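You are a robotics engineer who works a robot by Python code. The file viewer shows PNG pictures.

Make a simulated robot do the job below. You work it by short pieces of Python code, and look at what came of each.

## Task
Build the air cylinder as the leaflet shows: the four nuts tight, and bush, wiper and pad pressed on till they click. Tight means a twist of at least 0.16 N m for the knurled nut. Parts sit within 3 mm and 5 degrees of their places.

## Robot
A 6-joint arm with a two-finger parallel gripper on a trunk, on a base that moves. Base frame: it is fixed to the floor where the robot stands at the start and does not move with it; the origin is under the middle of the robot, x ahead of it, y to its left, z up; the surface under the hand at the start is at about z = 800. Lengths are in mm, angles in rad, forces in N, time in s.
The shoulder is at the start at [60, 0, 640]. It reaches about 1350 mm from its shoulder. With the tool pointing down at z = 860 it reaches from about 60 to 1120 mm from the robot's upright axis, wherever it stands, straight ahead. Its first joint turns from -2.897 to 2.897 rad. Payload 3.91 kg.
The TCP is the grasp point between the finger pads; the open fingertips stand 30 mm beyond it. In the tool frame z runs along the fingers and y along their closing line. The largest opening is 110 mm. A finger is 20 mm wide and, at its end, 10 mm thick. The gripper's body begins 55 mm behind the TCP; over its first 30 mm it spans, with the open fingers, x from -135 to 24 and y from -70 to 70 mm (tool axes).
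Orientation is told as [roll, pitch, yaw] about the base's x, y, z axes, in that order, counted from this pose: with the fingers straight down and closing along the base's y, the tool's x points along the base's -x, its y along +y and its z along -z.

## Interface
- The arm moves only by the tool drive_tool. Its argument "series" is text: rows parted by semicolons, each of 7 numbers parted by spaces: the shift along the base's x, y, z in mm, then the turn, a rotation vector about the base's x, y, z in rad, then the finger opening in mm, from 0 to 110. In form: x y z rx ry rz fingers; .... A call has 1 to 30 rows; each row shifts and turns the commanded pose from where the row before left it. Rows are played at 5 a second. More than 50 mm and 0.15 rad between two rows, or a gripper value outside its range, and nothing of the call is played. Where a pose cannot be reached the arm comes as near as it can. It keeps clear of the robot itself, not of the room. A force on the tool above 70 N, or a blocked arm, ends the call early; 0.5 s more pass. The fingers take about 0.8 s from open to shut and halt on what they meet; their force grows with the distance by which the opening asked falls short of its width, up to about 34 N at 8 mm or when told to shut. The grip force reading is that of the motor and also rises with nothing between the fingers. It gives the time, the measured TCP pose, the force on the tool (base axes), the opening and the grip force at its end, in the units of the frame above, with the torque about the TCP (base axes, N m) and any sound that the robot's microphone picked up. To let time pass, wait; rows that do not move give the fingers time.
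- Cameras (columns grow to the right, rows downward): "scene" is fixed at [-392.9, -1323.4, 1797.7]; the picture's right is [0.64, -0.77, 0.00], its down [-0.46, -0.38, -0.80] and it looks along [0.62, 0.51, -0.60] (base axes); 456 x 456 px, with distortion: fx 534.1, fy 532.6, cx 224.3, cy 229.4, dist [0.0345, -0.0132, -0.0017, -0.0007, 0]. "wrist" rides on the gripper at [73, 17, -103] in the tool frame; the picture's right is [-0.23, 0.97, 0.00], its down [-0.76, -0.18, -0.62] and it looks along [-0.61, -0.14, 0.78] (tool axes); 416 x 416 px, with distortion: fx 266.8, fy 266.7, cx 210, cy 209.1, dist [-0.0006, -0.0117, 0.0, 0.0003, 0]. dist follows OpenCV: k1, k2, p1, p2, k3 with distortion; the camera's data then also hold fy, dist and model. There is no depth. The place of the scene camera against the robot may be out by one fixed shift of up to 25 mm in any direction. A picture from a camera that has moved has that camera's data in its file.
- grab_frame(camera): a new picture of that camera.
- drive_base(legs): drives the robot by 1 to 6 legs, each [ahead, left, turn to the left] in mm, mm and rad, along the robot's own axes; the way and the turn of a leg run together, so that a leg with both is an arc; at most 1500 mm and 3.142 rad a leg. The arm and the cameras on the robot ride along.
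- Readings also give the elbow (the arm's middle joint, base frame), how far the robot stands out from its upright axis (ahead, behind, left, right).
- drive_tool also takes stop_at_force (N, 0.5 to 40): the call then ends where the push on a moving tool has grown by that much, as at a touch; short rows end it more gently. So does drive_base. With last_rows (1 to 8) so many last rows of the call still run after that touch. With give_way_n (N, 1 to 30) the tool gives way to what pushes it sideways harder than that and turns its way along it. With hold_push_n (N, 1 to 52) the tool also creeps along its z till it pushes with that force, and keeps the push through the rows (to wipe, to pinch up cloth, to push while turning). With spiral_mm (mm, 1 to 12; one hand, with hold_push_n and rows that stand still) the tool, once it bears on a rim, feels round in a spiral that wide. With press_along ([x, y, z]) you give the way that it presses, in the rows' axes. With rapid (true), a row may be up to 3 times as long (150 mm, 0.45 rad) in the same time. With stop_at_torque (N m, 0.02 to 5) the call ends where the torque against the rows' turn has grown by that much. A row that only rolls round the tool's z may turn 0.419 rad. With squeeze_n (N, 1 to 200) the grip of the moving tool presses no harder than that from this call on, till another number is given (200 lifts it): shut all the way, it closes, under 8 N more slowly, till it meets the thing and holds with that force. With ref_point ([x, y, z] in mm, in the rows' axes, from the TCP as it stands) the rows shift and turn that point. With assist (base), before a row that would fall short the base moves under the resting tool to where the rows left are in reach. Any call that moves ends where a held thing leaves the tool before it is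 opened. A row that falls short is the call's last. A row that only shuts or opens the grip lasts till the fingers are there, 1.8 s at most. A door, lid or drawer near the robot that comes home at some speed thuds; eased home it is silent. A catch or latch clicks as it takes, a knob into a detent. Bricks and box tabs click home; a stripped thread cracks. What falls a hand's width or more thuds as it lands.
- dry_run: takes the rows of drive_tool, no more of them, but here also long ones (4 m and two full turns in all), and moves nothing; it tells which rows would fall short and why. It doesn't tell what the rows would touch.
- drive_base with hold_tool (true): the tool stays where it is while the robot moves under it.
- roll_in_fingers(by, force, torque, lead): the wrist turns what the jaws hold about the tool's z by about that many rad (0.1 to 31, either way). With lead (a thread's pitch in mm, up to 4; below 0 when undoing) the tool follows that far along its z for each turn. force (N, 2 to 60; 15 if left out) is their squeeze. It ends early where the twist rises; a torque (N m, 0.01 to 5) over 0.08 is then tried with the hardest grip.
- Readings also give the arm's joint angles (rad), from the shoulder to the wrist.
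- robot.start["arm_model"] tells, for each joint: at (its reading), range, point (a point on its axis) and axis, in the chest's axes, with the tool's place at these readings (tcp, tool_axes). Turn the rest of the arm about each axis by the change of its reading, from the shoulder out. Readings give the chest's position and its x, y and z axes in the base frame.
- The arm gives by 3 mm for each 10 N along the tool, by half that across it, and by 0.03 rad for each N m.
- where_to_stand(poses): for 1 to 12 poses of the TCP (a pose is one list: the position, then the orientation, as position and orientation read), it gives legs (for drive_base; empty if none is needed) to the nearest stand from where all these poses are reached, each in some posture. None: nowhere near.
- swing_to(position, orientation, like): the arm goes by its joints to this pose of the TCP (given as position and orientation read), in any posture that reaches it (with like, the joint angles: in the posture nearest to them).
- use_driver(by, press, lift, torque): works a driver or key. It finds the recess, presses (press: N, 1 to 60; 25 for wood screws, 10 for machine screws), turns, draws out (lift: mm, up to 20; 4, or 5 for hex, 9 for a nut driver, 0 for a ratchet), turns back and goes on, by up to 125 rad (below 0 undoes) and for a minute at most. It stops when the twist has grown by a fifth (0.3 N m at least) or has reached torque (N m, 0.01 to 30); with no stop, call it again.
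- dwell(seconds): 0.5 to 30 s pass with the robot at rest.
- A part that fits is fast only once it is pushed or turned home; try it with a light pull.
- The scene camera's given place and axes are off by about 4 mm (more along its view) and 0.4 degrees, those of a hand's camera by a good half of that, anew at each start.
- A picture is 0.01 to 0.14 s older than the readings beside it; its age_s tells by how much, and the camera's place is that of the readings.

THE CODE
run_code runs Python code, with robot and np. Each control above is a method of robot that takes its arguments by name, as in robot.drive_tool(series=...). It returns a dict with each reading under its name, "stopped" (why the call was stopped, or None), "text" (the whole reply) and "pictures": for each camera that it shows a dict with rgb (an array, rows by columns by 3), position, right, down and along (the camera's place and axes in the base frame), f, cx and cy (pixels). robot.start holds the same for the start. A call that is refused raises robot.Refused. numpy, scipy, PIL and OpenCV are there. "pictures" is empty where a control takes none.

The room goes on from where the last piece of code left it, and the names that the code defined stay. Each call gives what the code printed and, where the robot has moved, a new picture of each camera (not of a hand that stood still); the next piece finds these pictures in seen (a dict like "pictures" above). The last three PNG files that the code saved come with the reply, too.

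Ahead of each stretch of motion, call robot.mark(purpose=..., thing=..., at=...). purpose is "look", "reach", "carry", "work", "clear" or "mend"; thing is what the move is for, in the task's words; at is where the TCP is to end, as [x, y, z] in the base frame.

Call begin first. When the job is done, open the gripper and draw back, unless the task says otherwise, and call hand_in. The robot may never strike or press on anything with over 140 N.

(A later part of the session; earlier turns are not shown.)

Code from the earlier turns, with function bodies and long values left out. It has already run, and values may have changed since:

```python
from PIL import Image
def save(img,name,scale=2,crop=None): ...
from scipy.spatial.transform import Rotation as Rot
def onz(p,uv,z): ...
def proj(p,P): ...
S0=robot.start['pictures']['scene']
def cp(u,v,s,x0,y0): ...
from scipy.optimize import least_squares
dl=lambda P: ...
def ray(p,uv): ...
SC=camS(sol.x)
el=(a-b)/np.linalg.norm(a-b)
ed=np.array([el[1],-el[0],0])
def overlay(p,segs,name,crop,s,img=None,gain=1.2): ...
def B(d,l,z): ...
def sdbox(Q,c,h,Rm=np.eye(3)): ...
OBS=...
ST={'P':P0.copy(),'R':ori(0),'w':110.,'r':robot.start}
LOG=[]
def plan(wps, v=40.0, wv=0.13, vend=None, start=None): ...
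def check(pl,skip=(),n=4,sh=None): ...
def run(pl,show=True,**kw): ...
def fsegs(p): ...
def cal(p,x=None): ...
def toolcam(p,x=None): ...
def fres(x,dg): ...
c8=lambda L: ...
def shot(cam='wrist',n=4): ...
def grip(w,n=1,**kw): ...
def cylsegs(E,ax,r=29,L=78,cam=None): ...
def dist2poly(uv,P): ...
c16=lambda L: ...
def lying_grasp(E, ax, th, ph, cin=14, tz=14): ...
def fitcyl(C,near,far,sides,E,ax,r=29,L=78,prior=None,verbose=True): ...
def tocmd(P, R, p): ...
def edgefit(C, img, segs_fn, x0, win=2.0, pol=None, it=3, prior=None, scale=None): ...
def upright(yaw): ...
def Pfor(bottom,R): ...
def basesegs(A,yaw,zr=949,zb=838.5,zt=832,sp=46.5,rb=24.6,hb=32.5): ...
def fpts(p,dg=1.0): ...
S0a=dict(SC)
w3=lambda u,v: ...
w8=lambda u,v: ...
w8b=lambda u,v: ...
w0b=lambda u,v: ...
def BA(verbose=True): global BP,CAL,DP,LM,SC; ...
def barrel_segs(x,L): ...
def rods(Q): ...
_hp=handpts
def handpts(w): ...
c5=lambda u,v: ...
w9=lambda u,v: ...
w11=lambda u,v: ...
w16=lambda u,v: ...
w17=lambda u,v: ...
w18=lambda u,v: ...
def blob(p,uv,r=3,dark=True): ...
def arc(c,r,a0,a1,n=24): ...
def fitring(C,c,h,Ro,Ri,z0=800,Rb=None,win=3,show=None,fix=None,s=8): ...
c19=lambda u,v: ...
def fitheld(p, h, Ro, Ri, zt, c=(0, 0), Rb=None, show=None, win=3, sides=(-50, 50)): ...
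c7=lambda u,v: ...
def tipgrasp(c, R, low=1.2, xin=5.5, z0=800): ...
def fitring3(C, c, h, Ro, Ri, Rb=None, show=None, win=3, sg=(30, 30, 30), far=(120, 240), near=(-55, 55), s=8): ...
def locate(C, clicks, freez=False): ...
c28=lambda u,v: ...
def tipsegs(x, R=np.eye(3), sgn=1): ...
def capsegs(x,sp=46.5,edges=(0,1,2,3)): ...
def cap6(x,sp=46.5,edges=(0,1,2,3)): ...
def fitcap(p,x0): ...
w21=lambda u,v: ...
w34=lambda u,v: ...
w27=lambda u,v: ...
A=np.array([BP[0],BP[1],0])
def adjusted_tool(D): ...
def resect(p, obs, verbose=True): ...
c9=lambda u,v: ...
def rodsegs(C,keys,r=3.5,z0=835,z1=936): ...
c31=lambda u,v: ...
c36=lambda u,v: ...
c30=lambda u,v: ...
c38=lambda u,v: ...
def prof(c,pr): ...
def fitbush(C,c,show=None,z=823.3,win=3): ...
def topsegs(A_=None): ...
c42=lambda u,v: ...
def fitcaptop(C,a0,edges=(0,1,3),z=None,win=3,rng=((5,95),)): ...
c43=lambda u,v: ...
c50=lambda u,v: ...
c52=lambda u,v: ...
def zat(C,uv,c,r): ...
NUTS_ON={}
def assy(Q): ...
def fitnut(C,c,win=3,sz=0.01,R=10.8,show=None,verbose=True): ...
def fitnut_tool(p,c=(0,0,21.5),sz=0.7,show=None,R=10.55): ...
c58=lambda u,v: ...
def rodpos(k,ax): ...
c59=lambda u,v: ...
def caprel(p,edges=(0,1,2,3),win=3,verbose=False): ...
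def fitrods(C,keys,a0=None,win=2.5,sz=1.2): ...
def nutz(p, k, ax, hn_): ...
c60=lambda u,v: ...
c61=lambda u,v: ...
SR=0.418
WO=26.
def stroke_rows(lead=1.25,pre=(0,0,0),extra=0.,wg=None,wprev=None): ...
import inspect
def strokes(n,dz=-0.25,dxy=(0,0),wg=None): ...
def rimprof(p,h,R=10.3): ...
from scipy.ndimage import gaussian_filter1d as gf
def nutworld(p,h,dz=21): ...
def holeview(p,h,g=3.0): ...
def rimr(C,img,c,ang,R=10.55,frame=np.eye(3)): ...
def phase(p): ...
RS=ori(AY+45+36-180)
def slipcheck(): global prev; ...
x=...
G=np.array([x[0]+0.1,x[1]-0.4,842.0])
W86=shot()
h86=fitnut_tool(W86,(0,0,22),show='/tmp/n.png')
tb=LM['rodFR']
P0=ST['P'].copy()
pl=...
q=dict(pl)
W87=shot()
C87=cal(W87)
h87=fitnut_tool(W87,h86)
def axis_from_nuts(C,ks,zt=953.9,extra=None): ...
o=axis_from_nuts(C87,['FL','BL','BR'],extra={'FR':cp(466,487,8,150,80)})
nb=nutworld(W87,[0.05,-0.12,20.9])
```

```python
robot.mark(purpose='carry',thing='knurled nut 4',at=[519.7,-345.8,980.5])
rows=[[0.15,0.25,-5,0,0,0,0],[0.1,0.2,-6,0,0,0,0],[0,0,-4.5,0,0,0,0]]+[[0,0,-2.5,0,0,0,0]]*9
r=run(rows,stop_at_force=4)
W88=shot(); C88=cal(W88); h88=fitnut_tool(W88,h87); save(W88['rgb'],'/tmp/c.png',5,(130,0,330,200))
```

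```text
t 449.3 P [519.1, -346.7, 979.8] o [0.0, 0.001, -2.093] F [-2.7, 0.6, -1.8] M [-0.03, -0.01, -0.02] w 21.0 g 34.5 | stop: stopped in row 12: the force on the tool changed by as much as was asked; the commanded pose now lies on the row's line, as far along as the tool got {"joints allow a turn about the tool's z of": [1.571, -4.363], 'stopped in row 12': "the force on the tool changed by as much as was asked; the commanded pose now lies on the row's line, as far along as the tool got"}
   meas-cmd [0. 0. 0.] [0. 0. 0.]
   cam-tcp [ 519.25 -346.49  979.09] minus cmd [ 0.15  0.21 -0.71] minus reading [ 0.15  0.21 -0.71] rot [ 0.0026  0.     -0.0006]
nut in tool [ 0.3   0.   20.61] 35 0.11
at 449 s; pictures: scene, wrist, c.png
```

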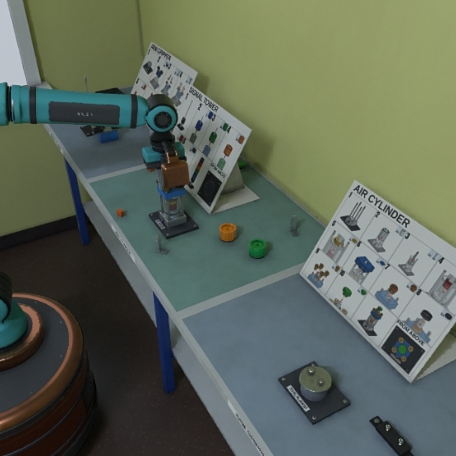

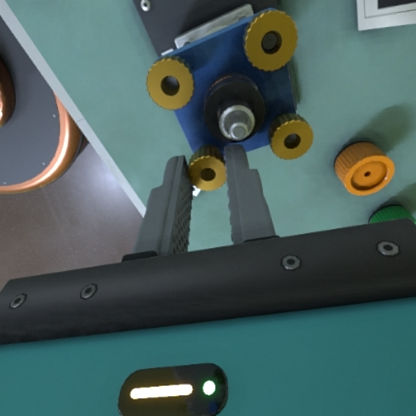

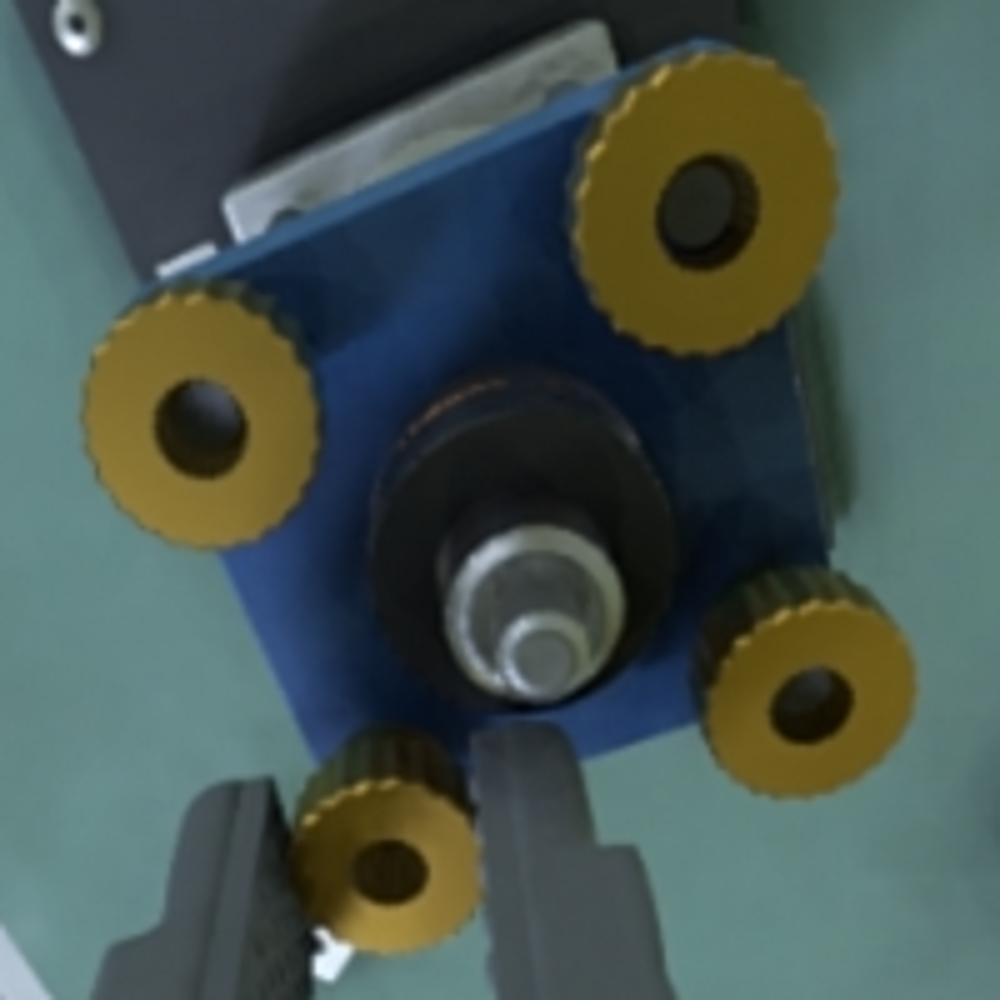

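```python
robot.mark(purpose='work',thing='knurled nut 4',at=[519.3,-346.2,977.5])
r=run([[-0.3,0,-1.6,0,0,0,0]]+[[0,0,0,0,0,-SR,0]]*3+[[0,0,0,0,0,0,0]],stop_at_torque=0.14)
W89=shot(); C89=cal(W89); h89=fitnut_tool(W89,h88)
o=axis_from_nuts(C89,['BL','BR']); print(nutz(W89,'FR',np.r_[A[:2]+o[:2],o[2]],h89))
if not r['stopped']:
    for i in range(3):
        r=run(strokes(3,dz=-0.12),stop_at_torque=0.11)
        if r['stopped'] or abs(r['moment'][2])>0.08: break
W90=shot(); C90=cal(W90); h90=fitnut_tool(W90,h89)
o=axis_from_nuts(C90,['BL','BR']); print(nutz(W90,'FR',np.r_[A[:2]+o[:2],o[2]],h90))
```

```text
t 450.7 P [520.2, -345.3, 980.9] o [0.003, 0.003, 2.936] F [2.1, -3.5, 2.6] M [0.02, -0.01, 0.01] w 21.0 g 34.2 | stop: None {"joints allow a turn about the tool's z of": [0.175, -5.585]}
   meas-cmd [1.4 1.4 2.7] [-0.0033 -0.0013 -0.0002]
   cam-tcp [ 519.42 -345.94  978.94] minus cmd [0.62 0.76 0.74] minus reading [-0.78 -0.64 -1.96] rot [-0.0055 -0.0017 -0.0001]
nut in tool [ 0.6   0.01 20.08] 35 0.15
axis off [ 0.62 -0.28  0.36] [ 0.01  0.09 -0.01 -0.09]
(np.float64(958.7761838511024), np.float64(0.09182590489202677))
t 460.2 P [519.2, -345.0, 979.2] o [0.007, -0.001, 2.932] F [3.0, -2.5, -0.2] M [-0.05, -0.01, 0.03] w 20.9 g 13.0 | stop: None {"joints allow a turn about the tool's z of": [0.175, -5.585]}
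   meas-cmd [0.4  1.7  1.36] [-0.0064  0.0034 -0.0042]
t 468.2 P [519.4, -345.1, 978.8] o [0.003, 0.004, 2.943] F [5.1, -0.4, 1.4] M [-0.08, -0.11, 0.04] w 20.9 g 12.7 | stop: None {"joints allow a turn about the tool's z of": [0.175, -5.585]}
   meas-cmd [0.6  1.6  1.32] [-0.0035 -0.0023  0.0068]
t 477.5 P [518.9, -344.9, 978.7] o [0.006, 0.006, 2.936] F [0.4, -1.9, -0.1] M [-0.09, -0.02, 0.03] w 21.0 g 12.9 | stop: None {"joints allow a turn about the tool's z of": [0.175, -5.585]}
   meas-cmd [0.1  1.8  1.58] [-0.0069 -0.0037 -0.0002]
   cam-tcp [ 519.11 -345.58  977.2 ] minus cmd [0.31 1.12 0.08] minus reading [ 0.21 -0.68 -1.5 ] rot [-0.0065 -0.0032 -0.0009]
nut in tool [ 0.56  0.02 20.21] 35 0.1
axis off [0.15 0.16 0.36] [ 0.01  0.03 -0.01 -0.03]
(np.float64(956.6006526895306), np.float64(0.05164959930381426))
at 478 s; pictures: scene, wrist
```

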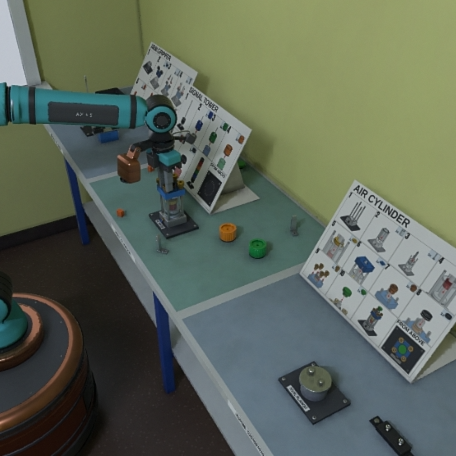

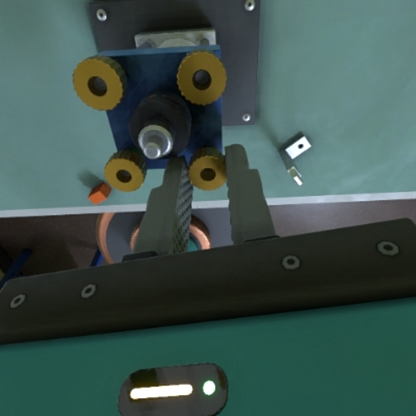

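```python
robot.mark(purpose='work',thing='knurled nut 4',at=[519.3,-346.2,975.5])
for j,n in enumerate((3,3,2,2)):
    r=run(strokes(n,dz=-0.17,dxy=(0.4,-0.3) if j==0 else (0,0)),stop_at_torque=0.11)
    if r['stopped'] or abs(r['moment'][2])>0.08: break
W91=shot(); C91=cal(W91); h91=fitnut_tool(W91,h90)
o=axis_from_nuts(C91,['BL','BR']); print(nutz(W91,'FR',np.r_[A[:2]+o[:2],o[2]],h91))
```

```text
t 485.4 P [519.2, -345.7, 977.7] o [0.003, 0.0, 2.938] F [-1.4, 2.3, 0.6] M [0.01, 0.06, 0.03] w 21.0 g 12.6 | stop: None {"joints allow a turn about the tool's z of": [0.175, -5.585]}
   meas-cmd [0.   1.3  1.09] [-0.0027  0.0016  0.0018]
t 494.2 P [519.5, -345.7, 977.5] o [0.004, 0.0, 2.94] F [-1.7, 1.6, -1.1] M [-0.04, 0.02, 0.06] w 20.9 g 12.3 | stop: None {"joints allow a turn about the tool's z of": [0.175, -5.585]}
   meas-cmd [0.3 1.3 1.4] [-0.0037  0.0018  0.0038]
t 499.9 P [519.7, -345.8, 977.2] o [0.003, -0.005, 2.938] F [0.3, 2.4, -0.2] M [0.03, 0.0, 0.06] w 21.1 g 13.8 | stop: None {"joints allow a turn about the tool's z of": [0.175, -5.585]}
   meas-cmd [0.5  1.2  1.44] [-0.0017  0.0065  0.0018]
t 505.9 P [520.4, -345.6, 975.0] o [0.006, -0.001, 2.936] F [0.0, 1.6, -0.7] M [-0.04, -0.04, 0.04] w 21.2 g 13.4 | stop: None {"joints allow a turn about the tool's z of": [0.175, -5.585]}
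   meas-cmd [ 1.2   1.4  -0.42] [-0.0055  0.0032 -0.0002]
   cam-tcp [ 519.37 -344.25  973.93] minus cmd [ 0.17  2.75 -1.49] minus reading [-1.03  1.35 -1.07] rot [-0.005   0.0009 -0.0005]
nut in tool [ 0.03 -0.   20.01] 35 0.1
axis off [-0.21  1.7  -0.22] [-0.01 -0.01  0.01  0.01]
(np.float64(954.0534019347905), np.float64(0.016665442770900537))
at 506 s; pictures: scene, wrist
```

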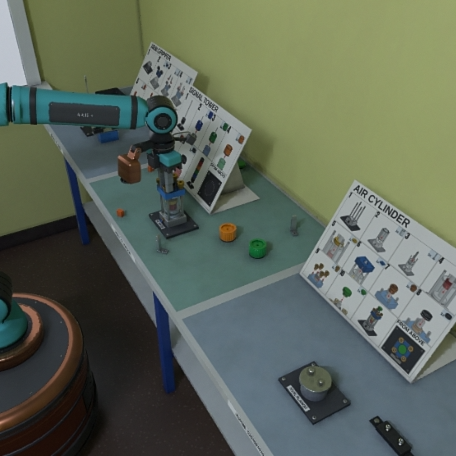

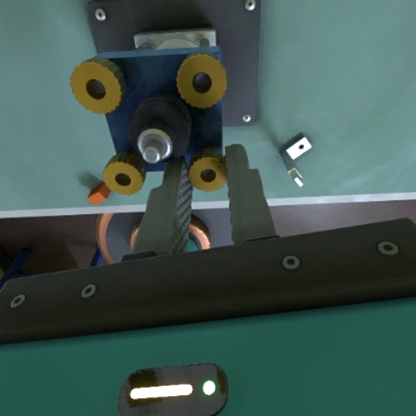

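```python
robot.mark(purpose='work',thing='knurled nut 4',at=[519.3,-346.2,975.5])
r=run([[0,0,0.3,0,0,0,WO]]+[[0,0,0,0,0,SR,WO]]*3+[[0,0,0,0,0,0,WO],[0,0,0,0,0,0,0]])
r=run([[0,0,0,0,0,-0.1,0]]*3+[[0,0,0,0,0,-0.06,0]]*15+[[0,0,0,0,0,0,0]],stop_at_torque=0.22)
p0=shot(n=8); h0=fitnut_tool(p0,h91); prev=rimprof(p0,h0,10.6); prev-=gf(prev,40); print(phase(p0))
if r['stopped']:
    r=run([[0,0,0,0,0,-0.03,0]]*2+[[0,0,0,0,0,-0.015,0]]*2+[[0,0,0,0,0,0,0]]); slipcheck()
    for i in range(3):
        if r['moment'][2]>=0.24: break
        r=run([[0,0,0,0,0,-0.014,0]]*3+[[0,0,0,0,0,0,0]]); slipcheck()
```

```text
t 507.9 P [520.0, -345.7, 975.5] o [0.004, -0.003, -2.09] F [-1.7, 0.7, -0.7] M [0.0, -0.06, 0.06] w 20.8 g 33.9 | stop: None {'mean force': [-0.08, 0.31, -0.08], "joints allow a turn about the tool's z of": [1.571, -4.363]}
   meas-cmd [ 0.8   1.3  -0.22] [-0.0055 -0.0015  0.003 ]
t 510.5 P [520.2, -345.6, 975.4] o [0.002, -0.007, -2.721] F [-1.7, 2.2, 0.7] M [0.0, 0.0, -0.09] w 20.8 g 33.7 | stop: stopped in row 10: the torque grew by the amount asked; the commanded pose is now the measured one {"joints allow a turn about the tool's z of": [0.873, -5.061], 'stopped in row 10': 'the torque grew by the amount asked; the commanded pose is now the measured one'}
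   meas-cmd [0. 0. 0.] [0. 0. 0.]
   cam-tcp [ 520.22 -346.04  975.49] minus cmd [ 0.02 -0.44  0.09] minus reading [ 0.02 -0.44  0.09] rot [ 0.0031 -0.0005 -0.0009]
nut in tool [ 0.09 -0.06 21.09] 35 0.13
(np.float64(-156.0), 'in hand', np.float64(10.3), 'in world', np.float64(13.8), 'amp', np.float64(0.04), 'x', np.float64(-0.38), 20.8)
t 511.6 P [520.2, -345.5, 975.4] o [0.003, -0.006, -2.795] F [-1.8, 0.4, 1.0] M [0.07, 0.11, 0.3] w 20.8 g 34.0 | stop: None {"joints allow a turn about the tool's z of": [0.698, -5.061]}
   meas-cmd [0.  0.1 0. ] [-0.0006 -0.0013  0.016 ]
   cam-tcp [ 519.6  -346.4   975.88] minus cmd [-0.6  -0.8   0.48] minus reading [-0.6  -0.9   0.48] rot [-0.0004 -0.004   0.0155]
nut in tool [-0.43 -0.12 21.73] 35 0.1
shift deg -0.5 (np.float64(-160.2), 'in hand', np.float64(10.8), 'in world', np.float64(9.0), 'amp', np.float64(0.03), 'x', np.float64(-0.43), 20.8)
at 512 s; pictures: scene, wrist
```

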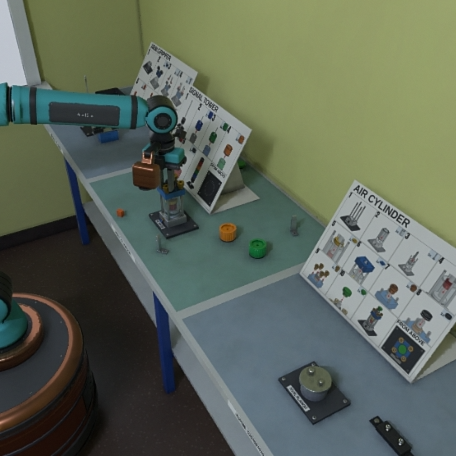

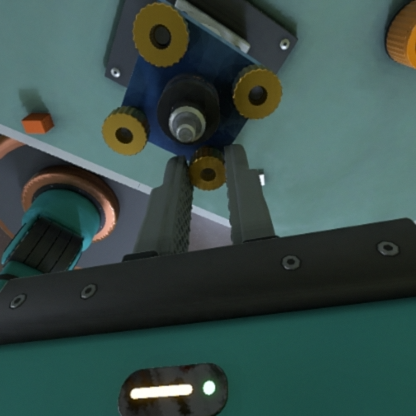

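```python
NUTS_ON['FR']=953.9
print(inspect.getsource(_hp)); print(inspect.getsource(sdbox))
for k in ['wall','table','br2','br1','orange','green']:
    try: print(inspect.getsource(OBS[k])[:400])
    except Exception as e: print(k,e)
print(ed,el)
S92=shot('scene',16)
save(np.clip(S92['rgb']*1.35,0,255).astype(np.uint8),'/tmp/s.png',7,(170,90,320,245))
save(np.clip(S92['rgb']*1.6,0,255).astype(np.uint8),'/tmp/s2.png',18,(220,135,280,190))
am=robot.start['arm_model']; print(am)
```

```text
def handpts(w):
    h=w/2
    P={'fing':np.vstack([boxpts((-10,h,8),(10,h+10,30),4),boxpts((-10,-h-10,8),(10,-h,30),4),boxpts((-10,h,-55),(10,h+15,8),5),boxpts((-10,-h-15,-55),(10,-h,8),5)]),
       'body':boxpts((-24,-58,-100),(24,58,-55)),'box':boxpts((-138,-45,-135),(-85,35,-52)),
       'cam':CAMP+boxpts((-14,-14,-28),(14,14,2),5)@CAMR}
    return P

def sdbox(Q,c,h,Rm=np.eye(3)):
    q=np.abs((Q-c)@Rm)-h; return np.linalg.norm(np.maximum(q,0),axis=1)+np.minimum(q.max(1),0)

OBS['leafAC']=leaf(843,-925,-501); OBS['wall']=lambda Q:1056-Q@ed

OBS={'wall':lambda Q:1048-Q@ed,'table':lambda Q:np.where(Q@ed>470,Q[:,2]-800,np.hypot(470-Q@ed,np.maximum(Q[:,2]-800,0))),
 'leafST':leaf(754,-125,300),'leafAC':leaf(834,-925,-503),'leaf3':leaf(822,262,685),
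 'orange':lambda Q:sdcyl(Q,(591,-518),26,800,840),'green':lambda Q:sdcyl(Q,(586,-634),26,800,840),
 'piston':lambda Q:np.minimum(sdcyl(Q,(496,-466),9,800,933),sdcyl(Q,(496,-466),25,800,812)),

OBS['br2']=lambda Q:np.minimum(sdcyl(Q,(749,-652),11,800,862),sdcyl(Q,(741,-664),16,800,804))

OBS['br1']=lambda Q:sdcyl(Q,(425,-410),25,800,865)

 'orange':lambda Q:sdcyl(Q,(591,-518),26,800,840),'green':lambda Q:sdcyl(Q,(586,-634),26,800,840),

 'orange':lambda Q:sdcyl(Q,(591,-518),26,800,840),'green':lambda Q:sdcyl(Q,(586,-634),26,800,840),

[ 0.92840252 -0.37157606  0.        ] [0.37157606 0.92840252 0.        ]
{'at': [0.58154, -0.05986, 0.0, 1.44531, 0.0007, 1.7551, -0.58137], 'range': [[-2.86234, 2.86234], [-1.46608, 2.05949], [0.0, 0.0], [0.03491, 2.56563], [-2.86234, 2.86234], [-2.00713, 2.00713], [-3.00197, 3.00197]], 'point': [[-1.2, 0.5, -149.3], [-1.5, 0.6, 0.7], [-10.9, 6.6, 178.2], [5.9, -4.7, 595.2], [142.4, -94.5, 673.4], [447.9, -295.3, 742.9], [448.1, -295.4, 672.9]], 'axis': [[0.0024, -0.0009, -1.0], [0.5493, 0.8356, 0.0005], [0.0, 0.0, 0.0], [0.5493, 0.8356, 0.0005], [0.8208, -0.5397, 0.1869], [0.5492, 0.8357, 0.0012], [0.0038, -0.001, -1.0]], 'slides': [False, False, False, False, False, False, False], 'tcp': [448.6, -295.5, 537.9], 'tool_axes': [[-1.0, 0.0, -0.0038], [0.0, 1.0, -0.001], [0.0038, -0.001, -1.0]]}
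at 512 s; pictures: s.png, s2.png
```

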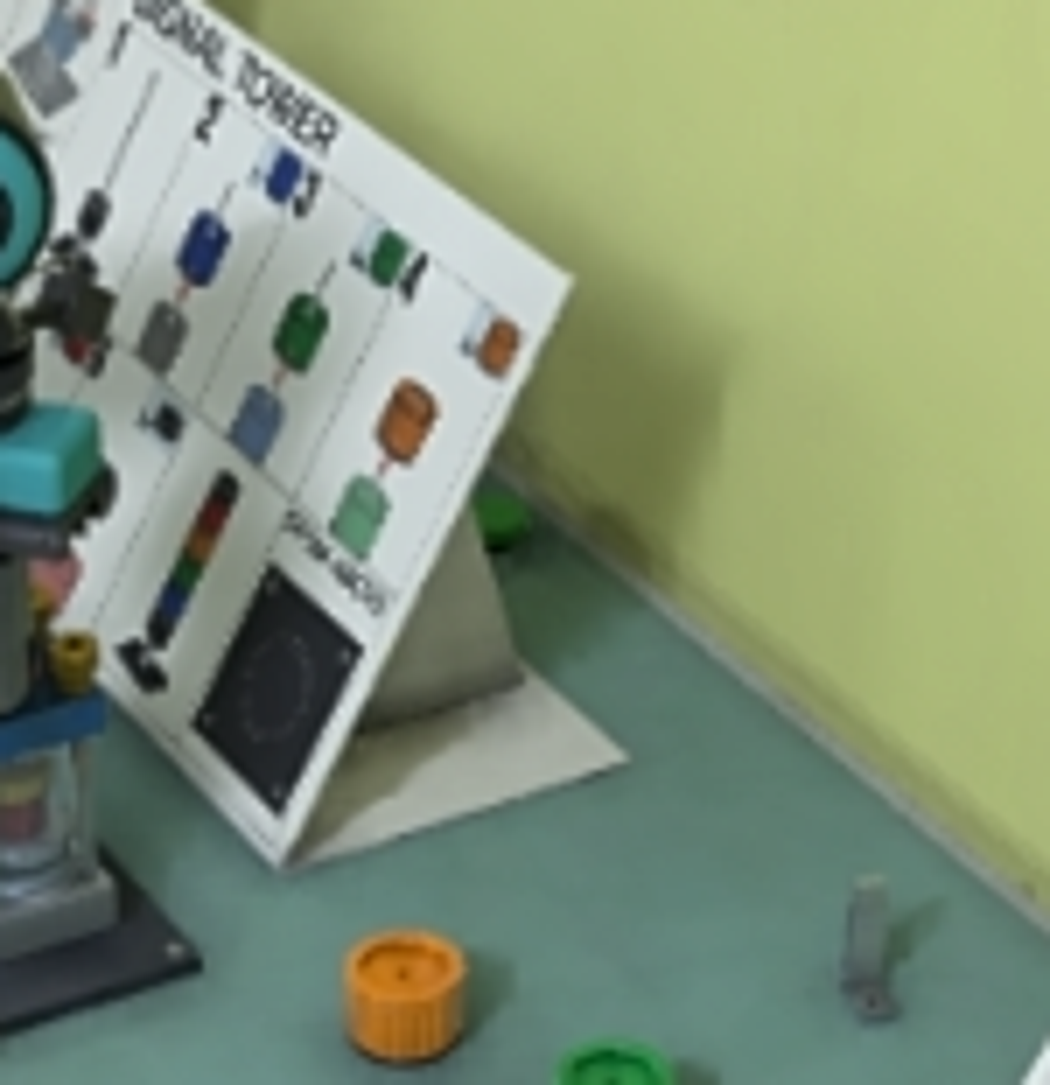

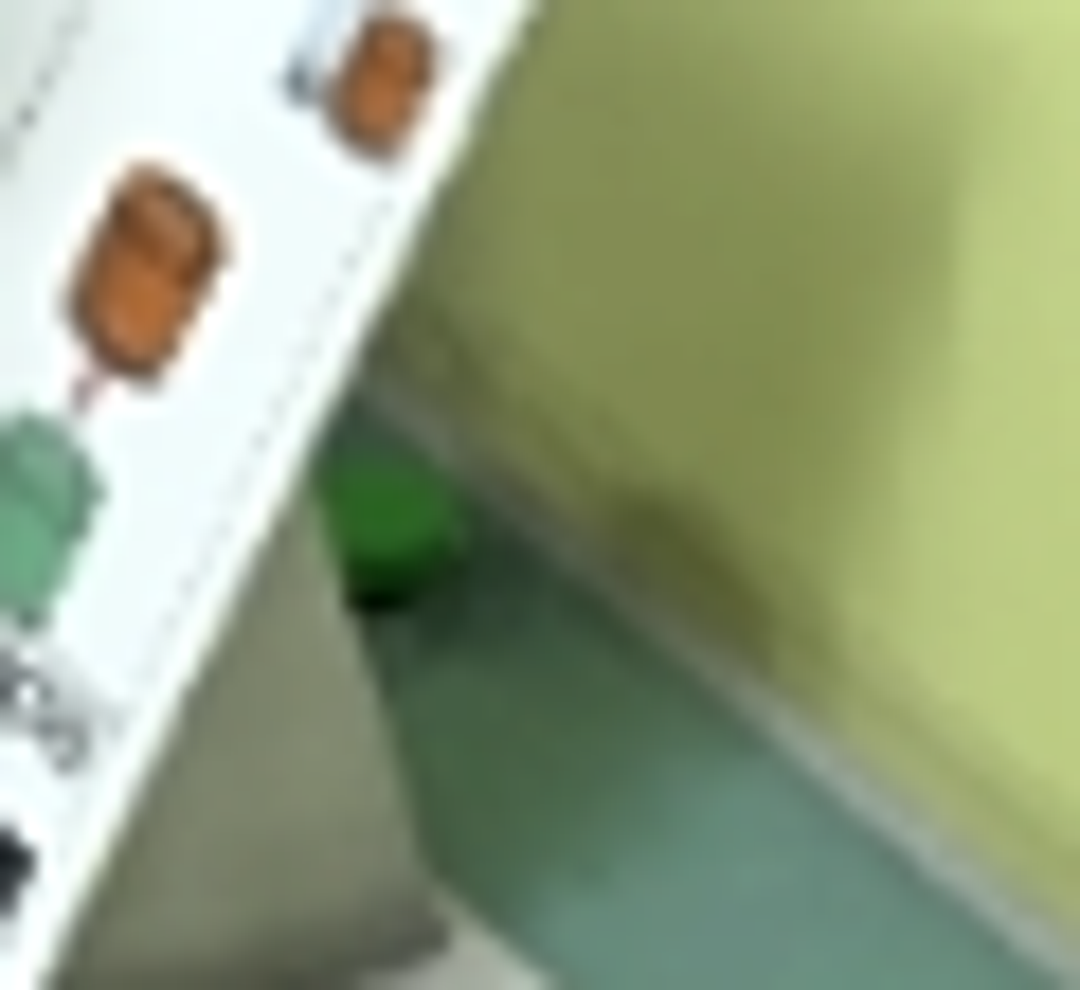

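```python
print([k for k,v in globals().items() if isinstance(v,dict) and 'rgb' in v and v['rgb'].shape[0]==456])
def onplane(C,uv,n,c):
    o=np.array(C['position']); d=ray(C,np.array(uv,float)); return o+d*(c-o@n)/(d@n)
c7=lambda u,v:cp(u,v,7,170,90); c18=lambda u,v:cp(u,v,18,220,135)
for nme,uv in dict(leafBR=c7(282,868),sheetBack=c7(629,759),propBack=c7(524,683),propFront=c7(357,735),matEdge1=c7(1040,945),matEdge2=c7(560,535),tabEdge1=c7(1045,925),tabEdge2=c7(570,528),tabEdge3=c18(1000,905),matEdge3=c18(1000,945),br2foot=c7(870,1003)).items(): print(nme,dl(onz(S92,uv,800)).round(1))
lR=dl(onz(S92,c7(282,868),800))[1]; lP=dl(onz(S92,c7(524,683),802))[1]
print('leaf top right',dl(onplane(S92,c7(574,277),el,lR)).round(1))
print('prop back edge',dl(onplane(S92,c7(472,508),el,lP)).round(1))
for z in (816,820,824): print('pad top',dl(onz(S92,c18(385,508),z)).round(1))
print('pad stem front',dl(onz(S92,c18(378,612),800)).round(1))
print('mm per px',np.linalg.norm(B(996,84,815)-S92['position'])/534)
def fk(q,chest=None,axes=None):
    r=ST['r']; c=np.array(r['chest position'] if chest is None else chest,float); Rc=np.array(r['chest axes'] if axes is None else axes,float).T
    Rm=np.eye(3); t=np.zeros(3); pts=[];axs=[];fr=[]
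    for i in range(7):
        p=Rm@np.array(am['point'][i])+t; a=Rm@np.array(am['axis'][i]); pts.append(c+Rc@p); axs.append(Rc@a)
        if np.linalg.norm(a)>0.5:
            Ri=Rot.from_rotvec(a/np.linalg.norm(a)*(q[i]-am['at'][i])).as_matrix(); t=Ri@(t-p)+p; Rm=Ri@Rm
    return dict(p=np.array(pts),a=np.array(axs),tcp=c+Rc@(Rm@np.array(am['tcp'])+t),R=Rc@Rm@np.array(am['tool_axes']).T)
K=fk(ST['r']['joint angles']); print(K['p'].round(1),K['tcp'],ST['r']['position'])
def cylsegs(c0,c1,R,n=16):
    a=(c1-c0)/np.linalg.norm(c1-c0); u=np.cross(a,[0.1,0.2,1]); u/=np.linalg.norm(u); v=np.cross(a,u); t=np.linspace(0,2*np.pi,n+1); ring=R*(np.outer(np.cos(t),u)+np.outer(np.sin(t),v))
    w=np.cross(a,(c0+c1)/2-SC['position']); w*=R/np.linalg.norm(w)
    return [c0+ring,c1+ring,np.array([c0+w,c1+w]),np.array([c0-w,c1-w])]
Wc_=K['p'][5]
overlay(S92,cylsegs(Wc_-60*K['a'][5],Wc_+60*K['a'][5],48)+cylsegs(Wc_-70*K['a'][4],Wc_-400*K['a'][4],45),'/tmp/o.png',(40,75,220,215),6,gain=1.5)
```

```text
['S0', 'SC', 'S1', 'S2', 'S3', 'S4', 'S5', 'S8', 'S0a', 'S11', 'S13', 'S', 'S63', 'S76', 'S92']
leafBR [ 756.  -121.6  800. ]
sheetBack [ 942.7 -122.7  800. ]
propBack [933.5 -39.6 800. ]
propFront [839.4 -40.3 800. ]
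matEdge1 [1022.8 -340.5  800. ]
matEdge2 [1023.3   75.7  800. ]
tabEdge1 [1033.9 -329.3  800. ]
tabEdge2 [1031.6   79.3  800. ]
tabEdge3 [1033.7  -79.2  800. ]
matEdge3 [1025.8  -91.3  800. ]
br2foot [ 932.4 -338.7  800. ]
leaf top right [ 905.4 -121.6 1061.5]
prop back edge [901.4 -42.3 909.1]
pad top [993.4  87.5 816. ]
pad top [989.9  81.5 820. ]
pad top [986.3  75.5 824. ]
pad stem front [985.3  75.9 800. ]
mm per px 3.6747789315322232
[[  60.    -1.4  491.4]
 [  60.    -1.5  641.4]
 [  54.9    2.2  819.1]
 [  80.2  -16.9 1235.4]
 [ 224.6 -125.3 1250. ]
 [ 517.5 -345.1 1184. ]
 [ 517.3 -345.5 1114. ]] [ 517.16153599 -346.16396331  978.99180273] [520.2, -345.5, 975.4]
at 512 s; pictures: o.png
```

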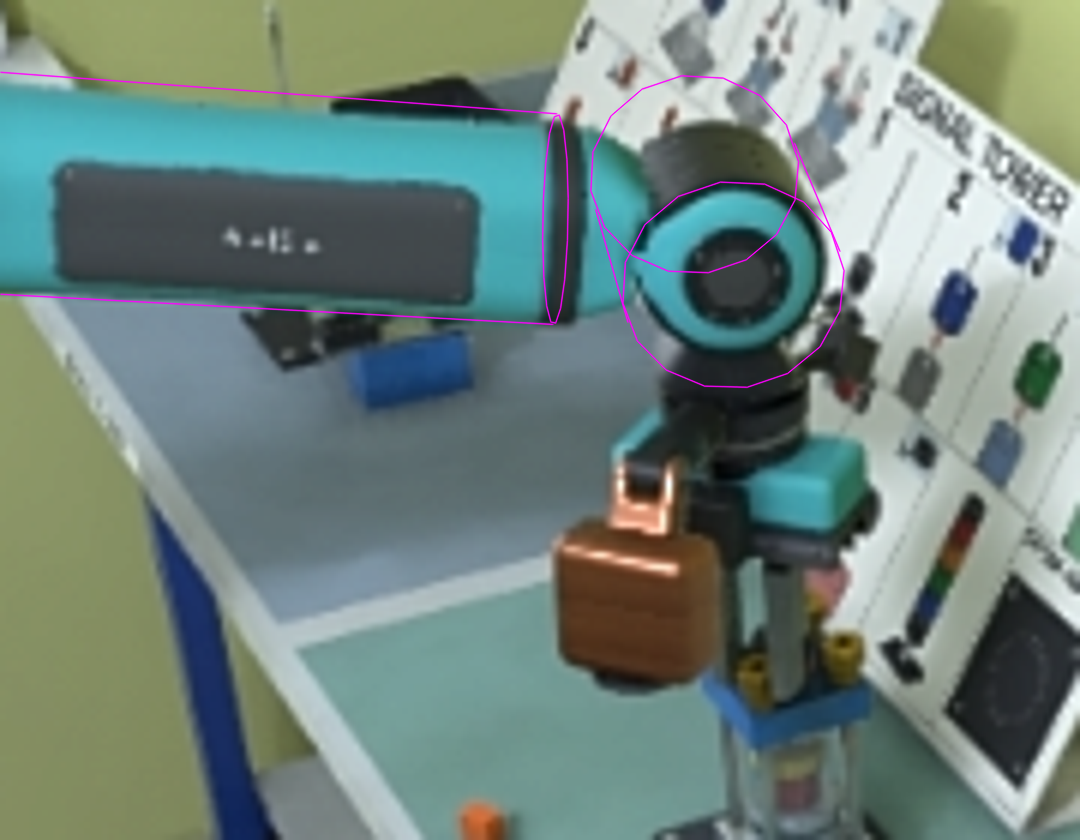

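```python
T=toolcam(W91)
for nme,uv in dict(railL=(9,280),railR=(408,219),railR2=(415,226)).items():
    for z in (-55,-60): print(nme,z,onplane(T,uv,np.array([0,0,1.]),z).round(1))
cands=[]
for i,p in enumerate(LOG):
    C=cal(p); ok=[]
    for l in (-700,-400,-250,-100,84):
        X=B(1036,l,800); v=X-C['position']
        if v@C['along']>50:
            uv=proj(C,X)[0]
            if 0<uv[0]<416 and 0<uv[1]<275-uv[0]*.15: ok.append(l)
    if ok: cands.append((i,ok,np.round(p['tcp'])))
print(len(LOG)); 
for c in cands: print(c)
save(np.clip(S92['rgb']*1.3,0,255).astype(np.uint8),'/tmp/s.png',4,(0,0,230,260))
```

```text
railL -55 [ 22.3 -55.7 -55. ]
railL -60 [ 27.5 -48.1 -60. ]
railR -55 [ 21.9  55.4 -55. ]
railR -60 [ 27.2  51.6 -60. ]
railR2 -55 [ 19.   57.7 -55. ]
railR2 -60 [ 24.7  53.6 -60. ]
100
(0, [-250, -100], array([ 654., -611., 1025.]))
(1, [-250, -100], array([ 654., -612., 1024.]))
(2, [-700], array([ 719., -722.,  918.]))
(3, [-700], array([ 720., -746.,  841.]))
(4, [-700], array([ 721., -745.,  840.]))
(5, [-700], array([ 698., -710.,  891.]))
(6, [84], array([ 533., -328., 1046.]))
(7, [84], array([ 537., -327., 1024.]))
(14, [84], array([ 549., -335., 1070.]))
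(25, [-250], array([ 546., -343., 1017.]))
(26, [-250], array([ 549., -338.,  996.]))
(27, [-250], array([ 549., -339.,  996.]))
(28, [-250], array([ 549., -339.,  996.]))
(33, [-400, 84], array([ 550., -334., 1029.]))
(77, [84], array([ 563., -363.,  976.]))
(94, [-100], array([ 519., -346.,  979.]))
(98, [-700], array([ 520., -346.,  975.]))
at 512 s; pictures: s.png
```

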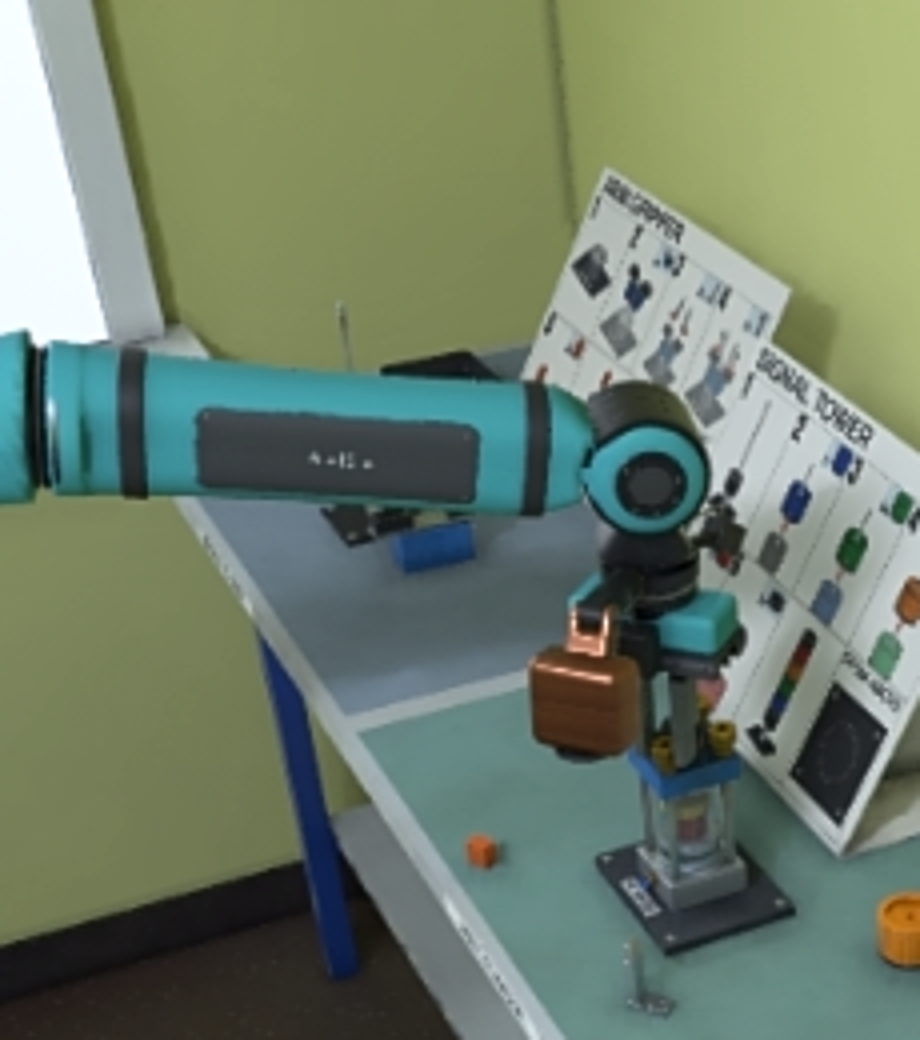

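```python
c4=lambda u,v:cp(u,v,4,0,0)
f1=dl(onz(S92,c4(2,1001),0)); f2=dl(onz(S92,c4(322,903),0)); print(f1,f2)
for lw in (f2[1],f2[1]+12):
    print([dl(onplane(S92,uv,el,lw)).round(1) for uv in (c4(553,10),c4(563,130),c4(572,220))])
C0=cal(LOG[1]); overlay(C0,[np.array([B(dd,l,800) for l in np.linspace(-400,100,12)]) for dd in (1023,1034,1056)],'/tmp/o.png',(0,0,416,300),2.6,gain=1.3)
save(np.clip(LOG[1]['rgb']*1.3,0,255).astype(np.uint8),'/tmp/c.png',2.6,(0,0,416,300))
```

```text
[ 139.3773014  1140.17662063    0.        ] [ 572.7978536  1148.95597452    0.        ]
[array([1048.4, 1149. , 1131.9]), array([1045.5, 1149. ,  995.7]), array([1045.2, 1149. ,  887. ])]
[array([1052.7, 1161. , 1128.8]), array([1049.9, 1161. ,  992. ]), array([1049.6, 1161. ,  882.7])]
at 512 s; pictures: o.png, c.png
```

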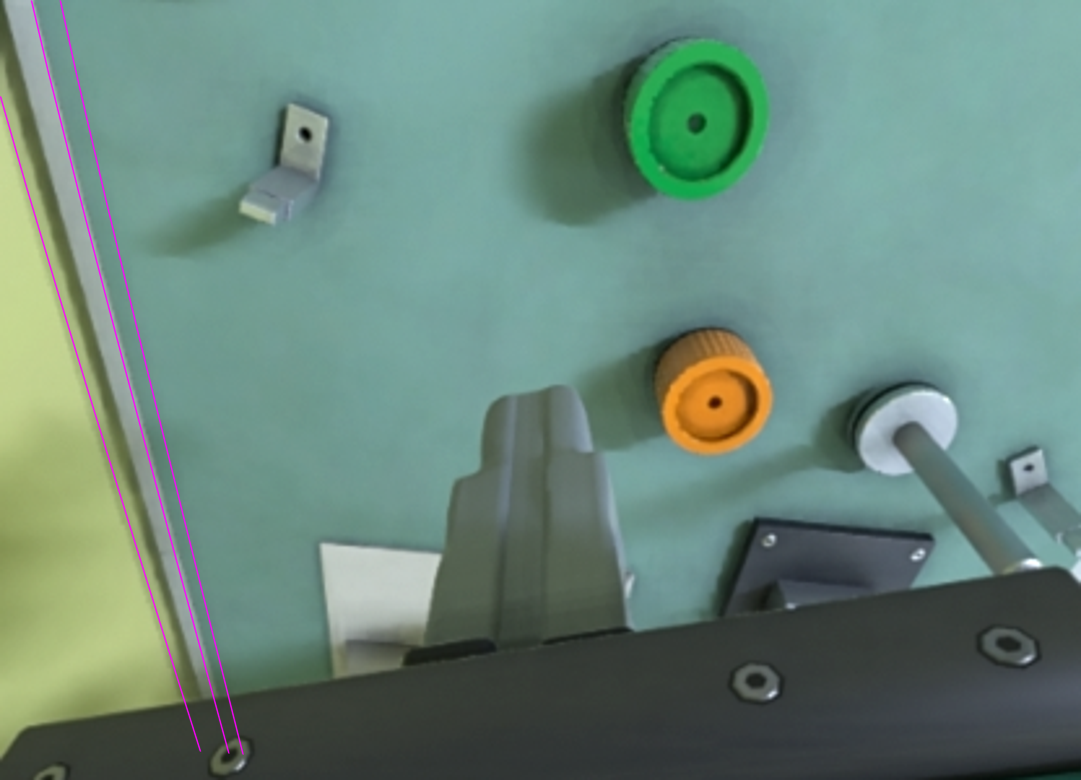

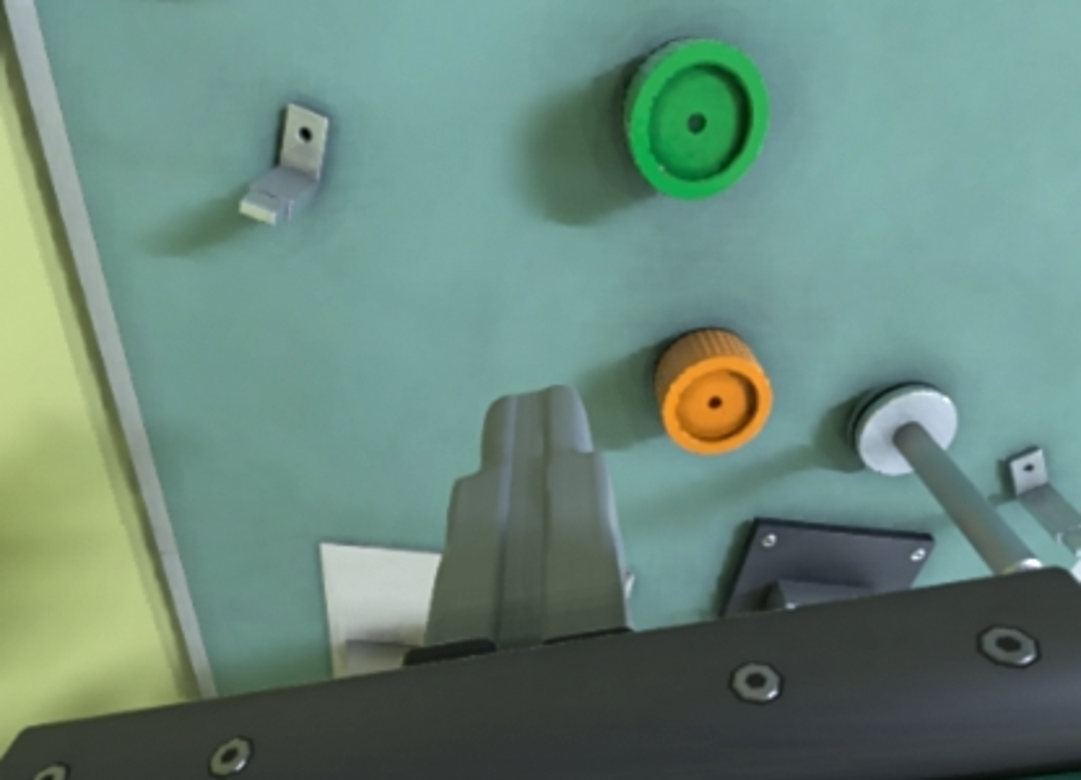

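```python
K0=fk(robot.start['joint angles'],robot.start['chest position'],robot.start['chest axes'])
segs=cylsegs(K0['p'][1],K0['p'][3],52)+cylsegs(K0['p'][4],K0['p'][5],44)
im0=S0a['rgb'] if 'rgb' in S0a else S0['rgb']
fp=np.array([B(170+305*np.cos(a),-790+305*np.sin(a),0) for a in np.linspace(0,2*np.pi,60)])
overlay(SC,segs+[fp[:25]],'/tmp/o.png',(0,0,456,456),2.3,img=im0,gain=1.7)
c2=lambda u,v:cp(u,v,2,0,0)
print('leg feet',dl(onz(SC,c4(345,980),0)),dl(onz(SC,c2(338,785),0)))
print('table front',dl(onz(SC,c2(357,637),800)),dl(onz(SC,c2(176,365),800)))
pl_=shot(n=6); Cp=cal(pl_)
overlay(Cp,[fp,np.array([B(0,0,0),B(170,-790,0)])],'/tmp/o2.png',(0,0,416,416),2,gain=1.5)
print(ST['r']['text'])
```

```text
leg feet [548.32832242 962.30150739  -0.        ] [ 551.86479065 -119.14534866   -0.        ]
table front [ 472.94014396 -489.91212309  800.        ] [471.22580368 258.22298231 800.        ]
   cam-tcp [ 519.6  -346.4   975.88] minus cmd [-0.6  -0.8   0.48] minus reading [-0.6  -0.9   0.48] rot [-0.0004 -0.004   0.0155]
t: 511.6
position: [520.2, -345.5, 975.4]
orientation: [0.003, -0.006, -2.795]
force: [-1.8, 0.4, 1.0]
moment: [0.07, 0.11, 0.3]
gripper_width: 20.8
grasp_force: 34.0
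joint angles: [0.644, -0.035, 0.0, 1.784, -0.005, 1.391, 2.152]
elbow: [81.1, -18.5, 1233.1]
joints allow a turn about the tool's z of: [0.698, -5.061]
robot x, y, heading: [-3.1, 0.1, -0.001]
stands out: [620.0, 305.0, 305.0, 423.0]
chest position: [61.5, -2.1, 640.7]
chest axes: [[1.0, 0.0, -0.0023], [0.0, 1.0, 0.0011], [0.0023, -0.0011, 1.0]]
at 512 s; pictures: o.png, o2.png
```

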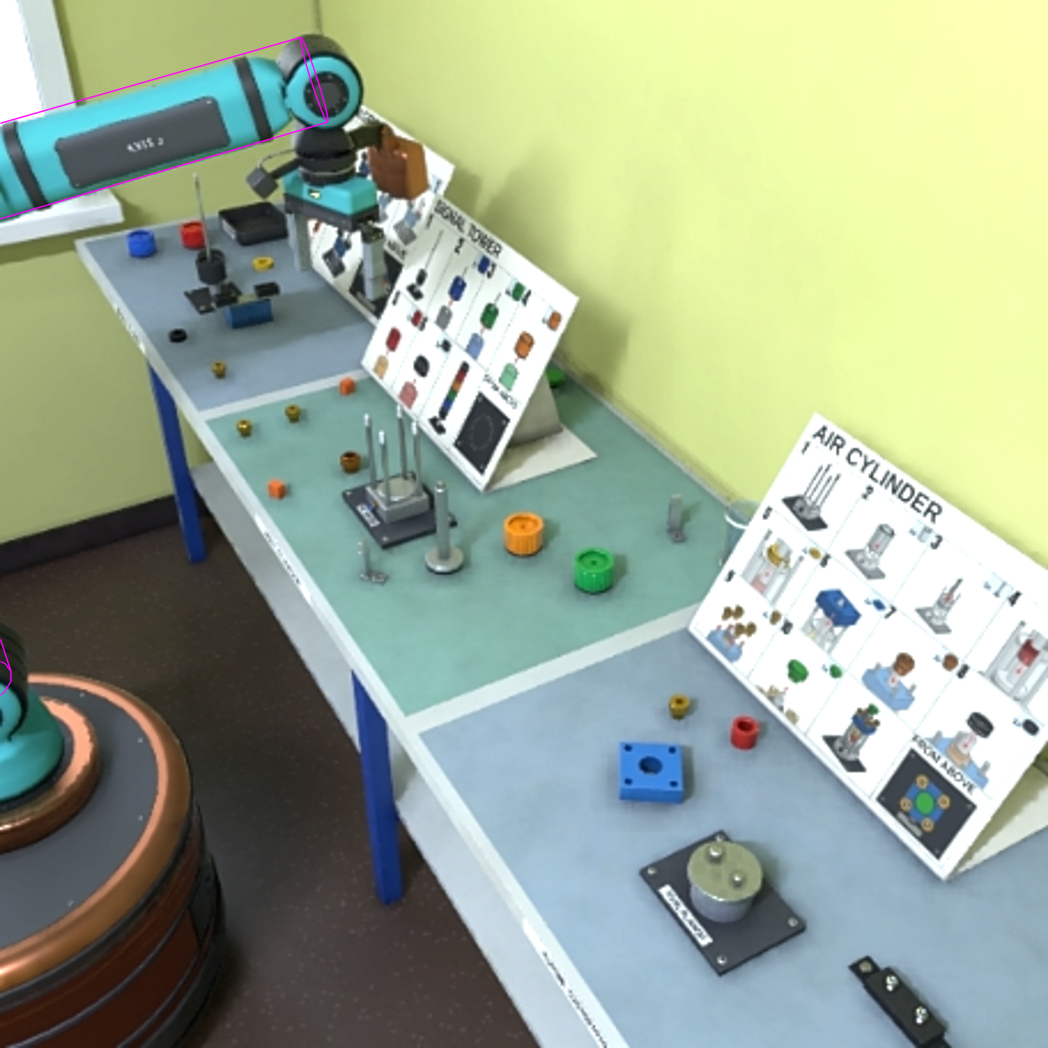

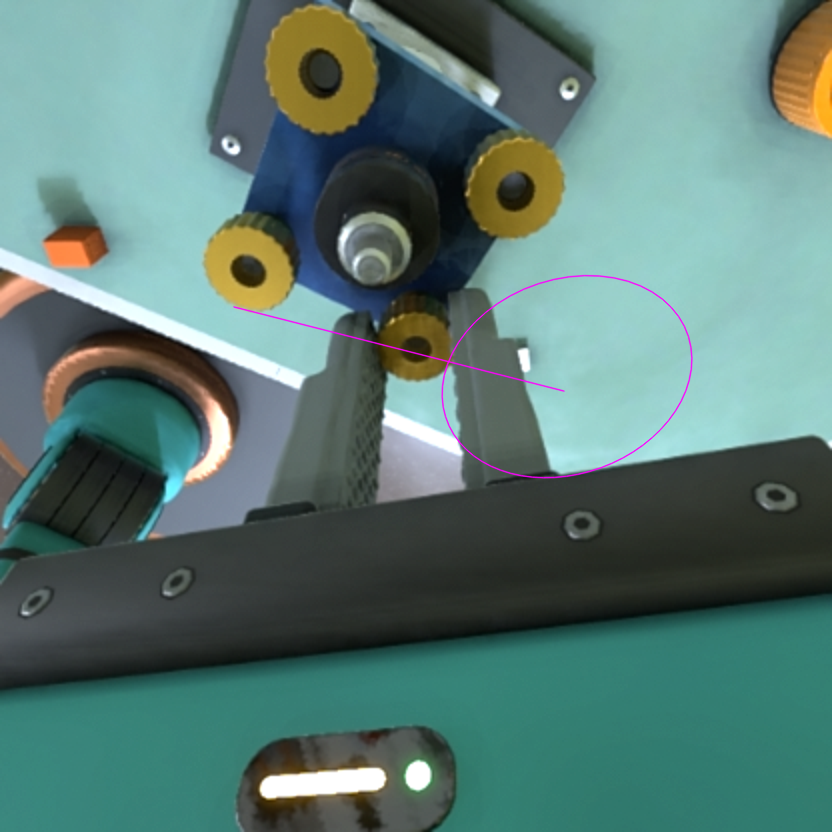

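```python
G_=np.array([B(d_,l_,0) for d_ in range(-130,521,50) for l_ in range(-1150,-350,50)])
def vis(p,X):
    C=cal(p); o=np.array(C['position']); v=X-o; fr=v@C['along']>0.45*np.linalg.norm(v,axis=1)
    uv=proj(C,X); ok=fr&(uv[:,0]>0)&(uv[:,0]<416)&(uv[:,1]>0)&(uv[:,1]<280-uv[:,0]*.155)
    t=(o[2]-800)/(o[2]-X[:,2]); Y=o+v*t[:,None]; return ok&(Y@ed<470)
cov=[(int(vis(p,G_).sum()),i) for i,p in enumerate(LOG)]; print(len(G_),sorted(cov)[::-1][:8])
best=[i for n,i in sorted(cov)[::-1][:2]]
ims=[overlay(cal(LOG[i]),[fp[vis(LOG[i],fp)]] if vis(LOG[i],fp).sum()>1 else [],None,(0,0,416,300),1.6,gain=1.6) for i in best]
Image.fromarray(np.hstack(ims)).save('/tmp/o.png')
print([dl(onz(SC,(u,455),0)).round() for u in (90,150,230)])
```

```text
224 [(88, 68), (80, 14), (68, 67), (64, 66), (64, 64), (64, 63), (64, 62), (64, 61)]
[array([ 200., -226.,    0.]), array([ 386., -330.,    0.]), array([ 635., -469.,    0.])]
at 512 s; pictures: o.png
```

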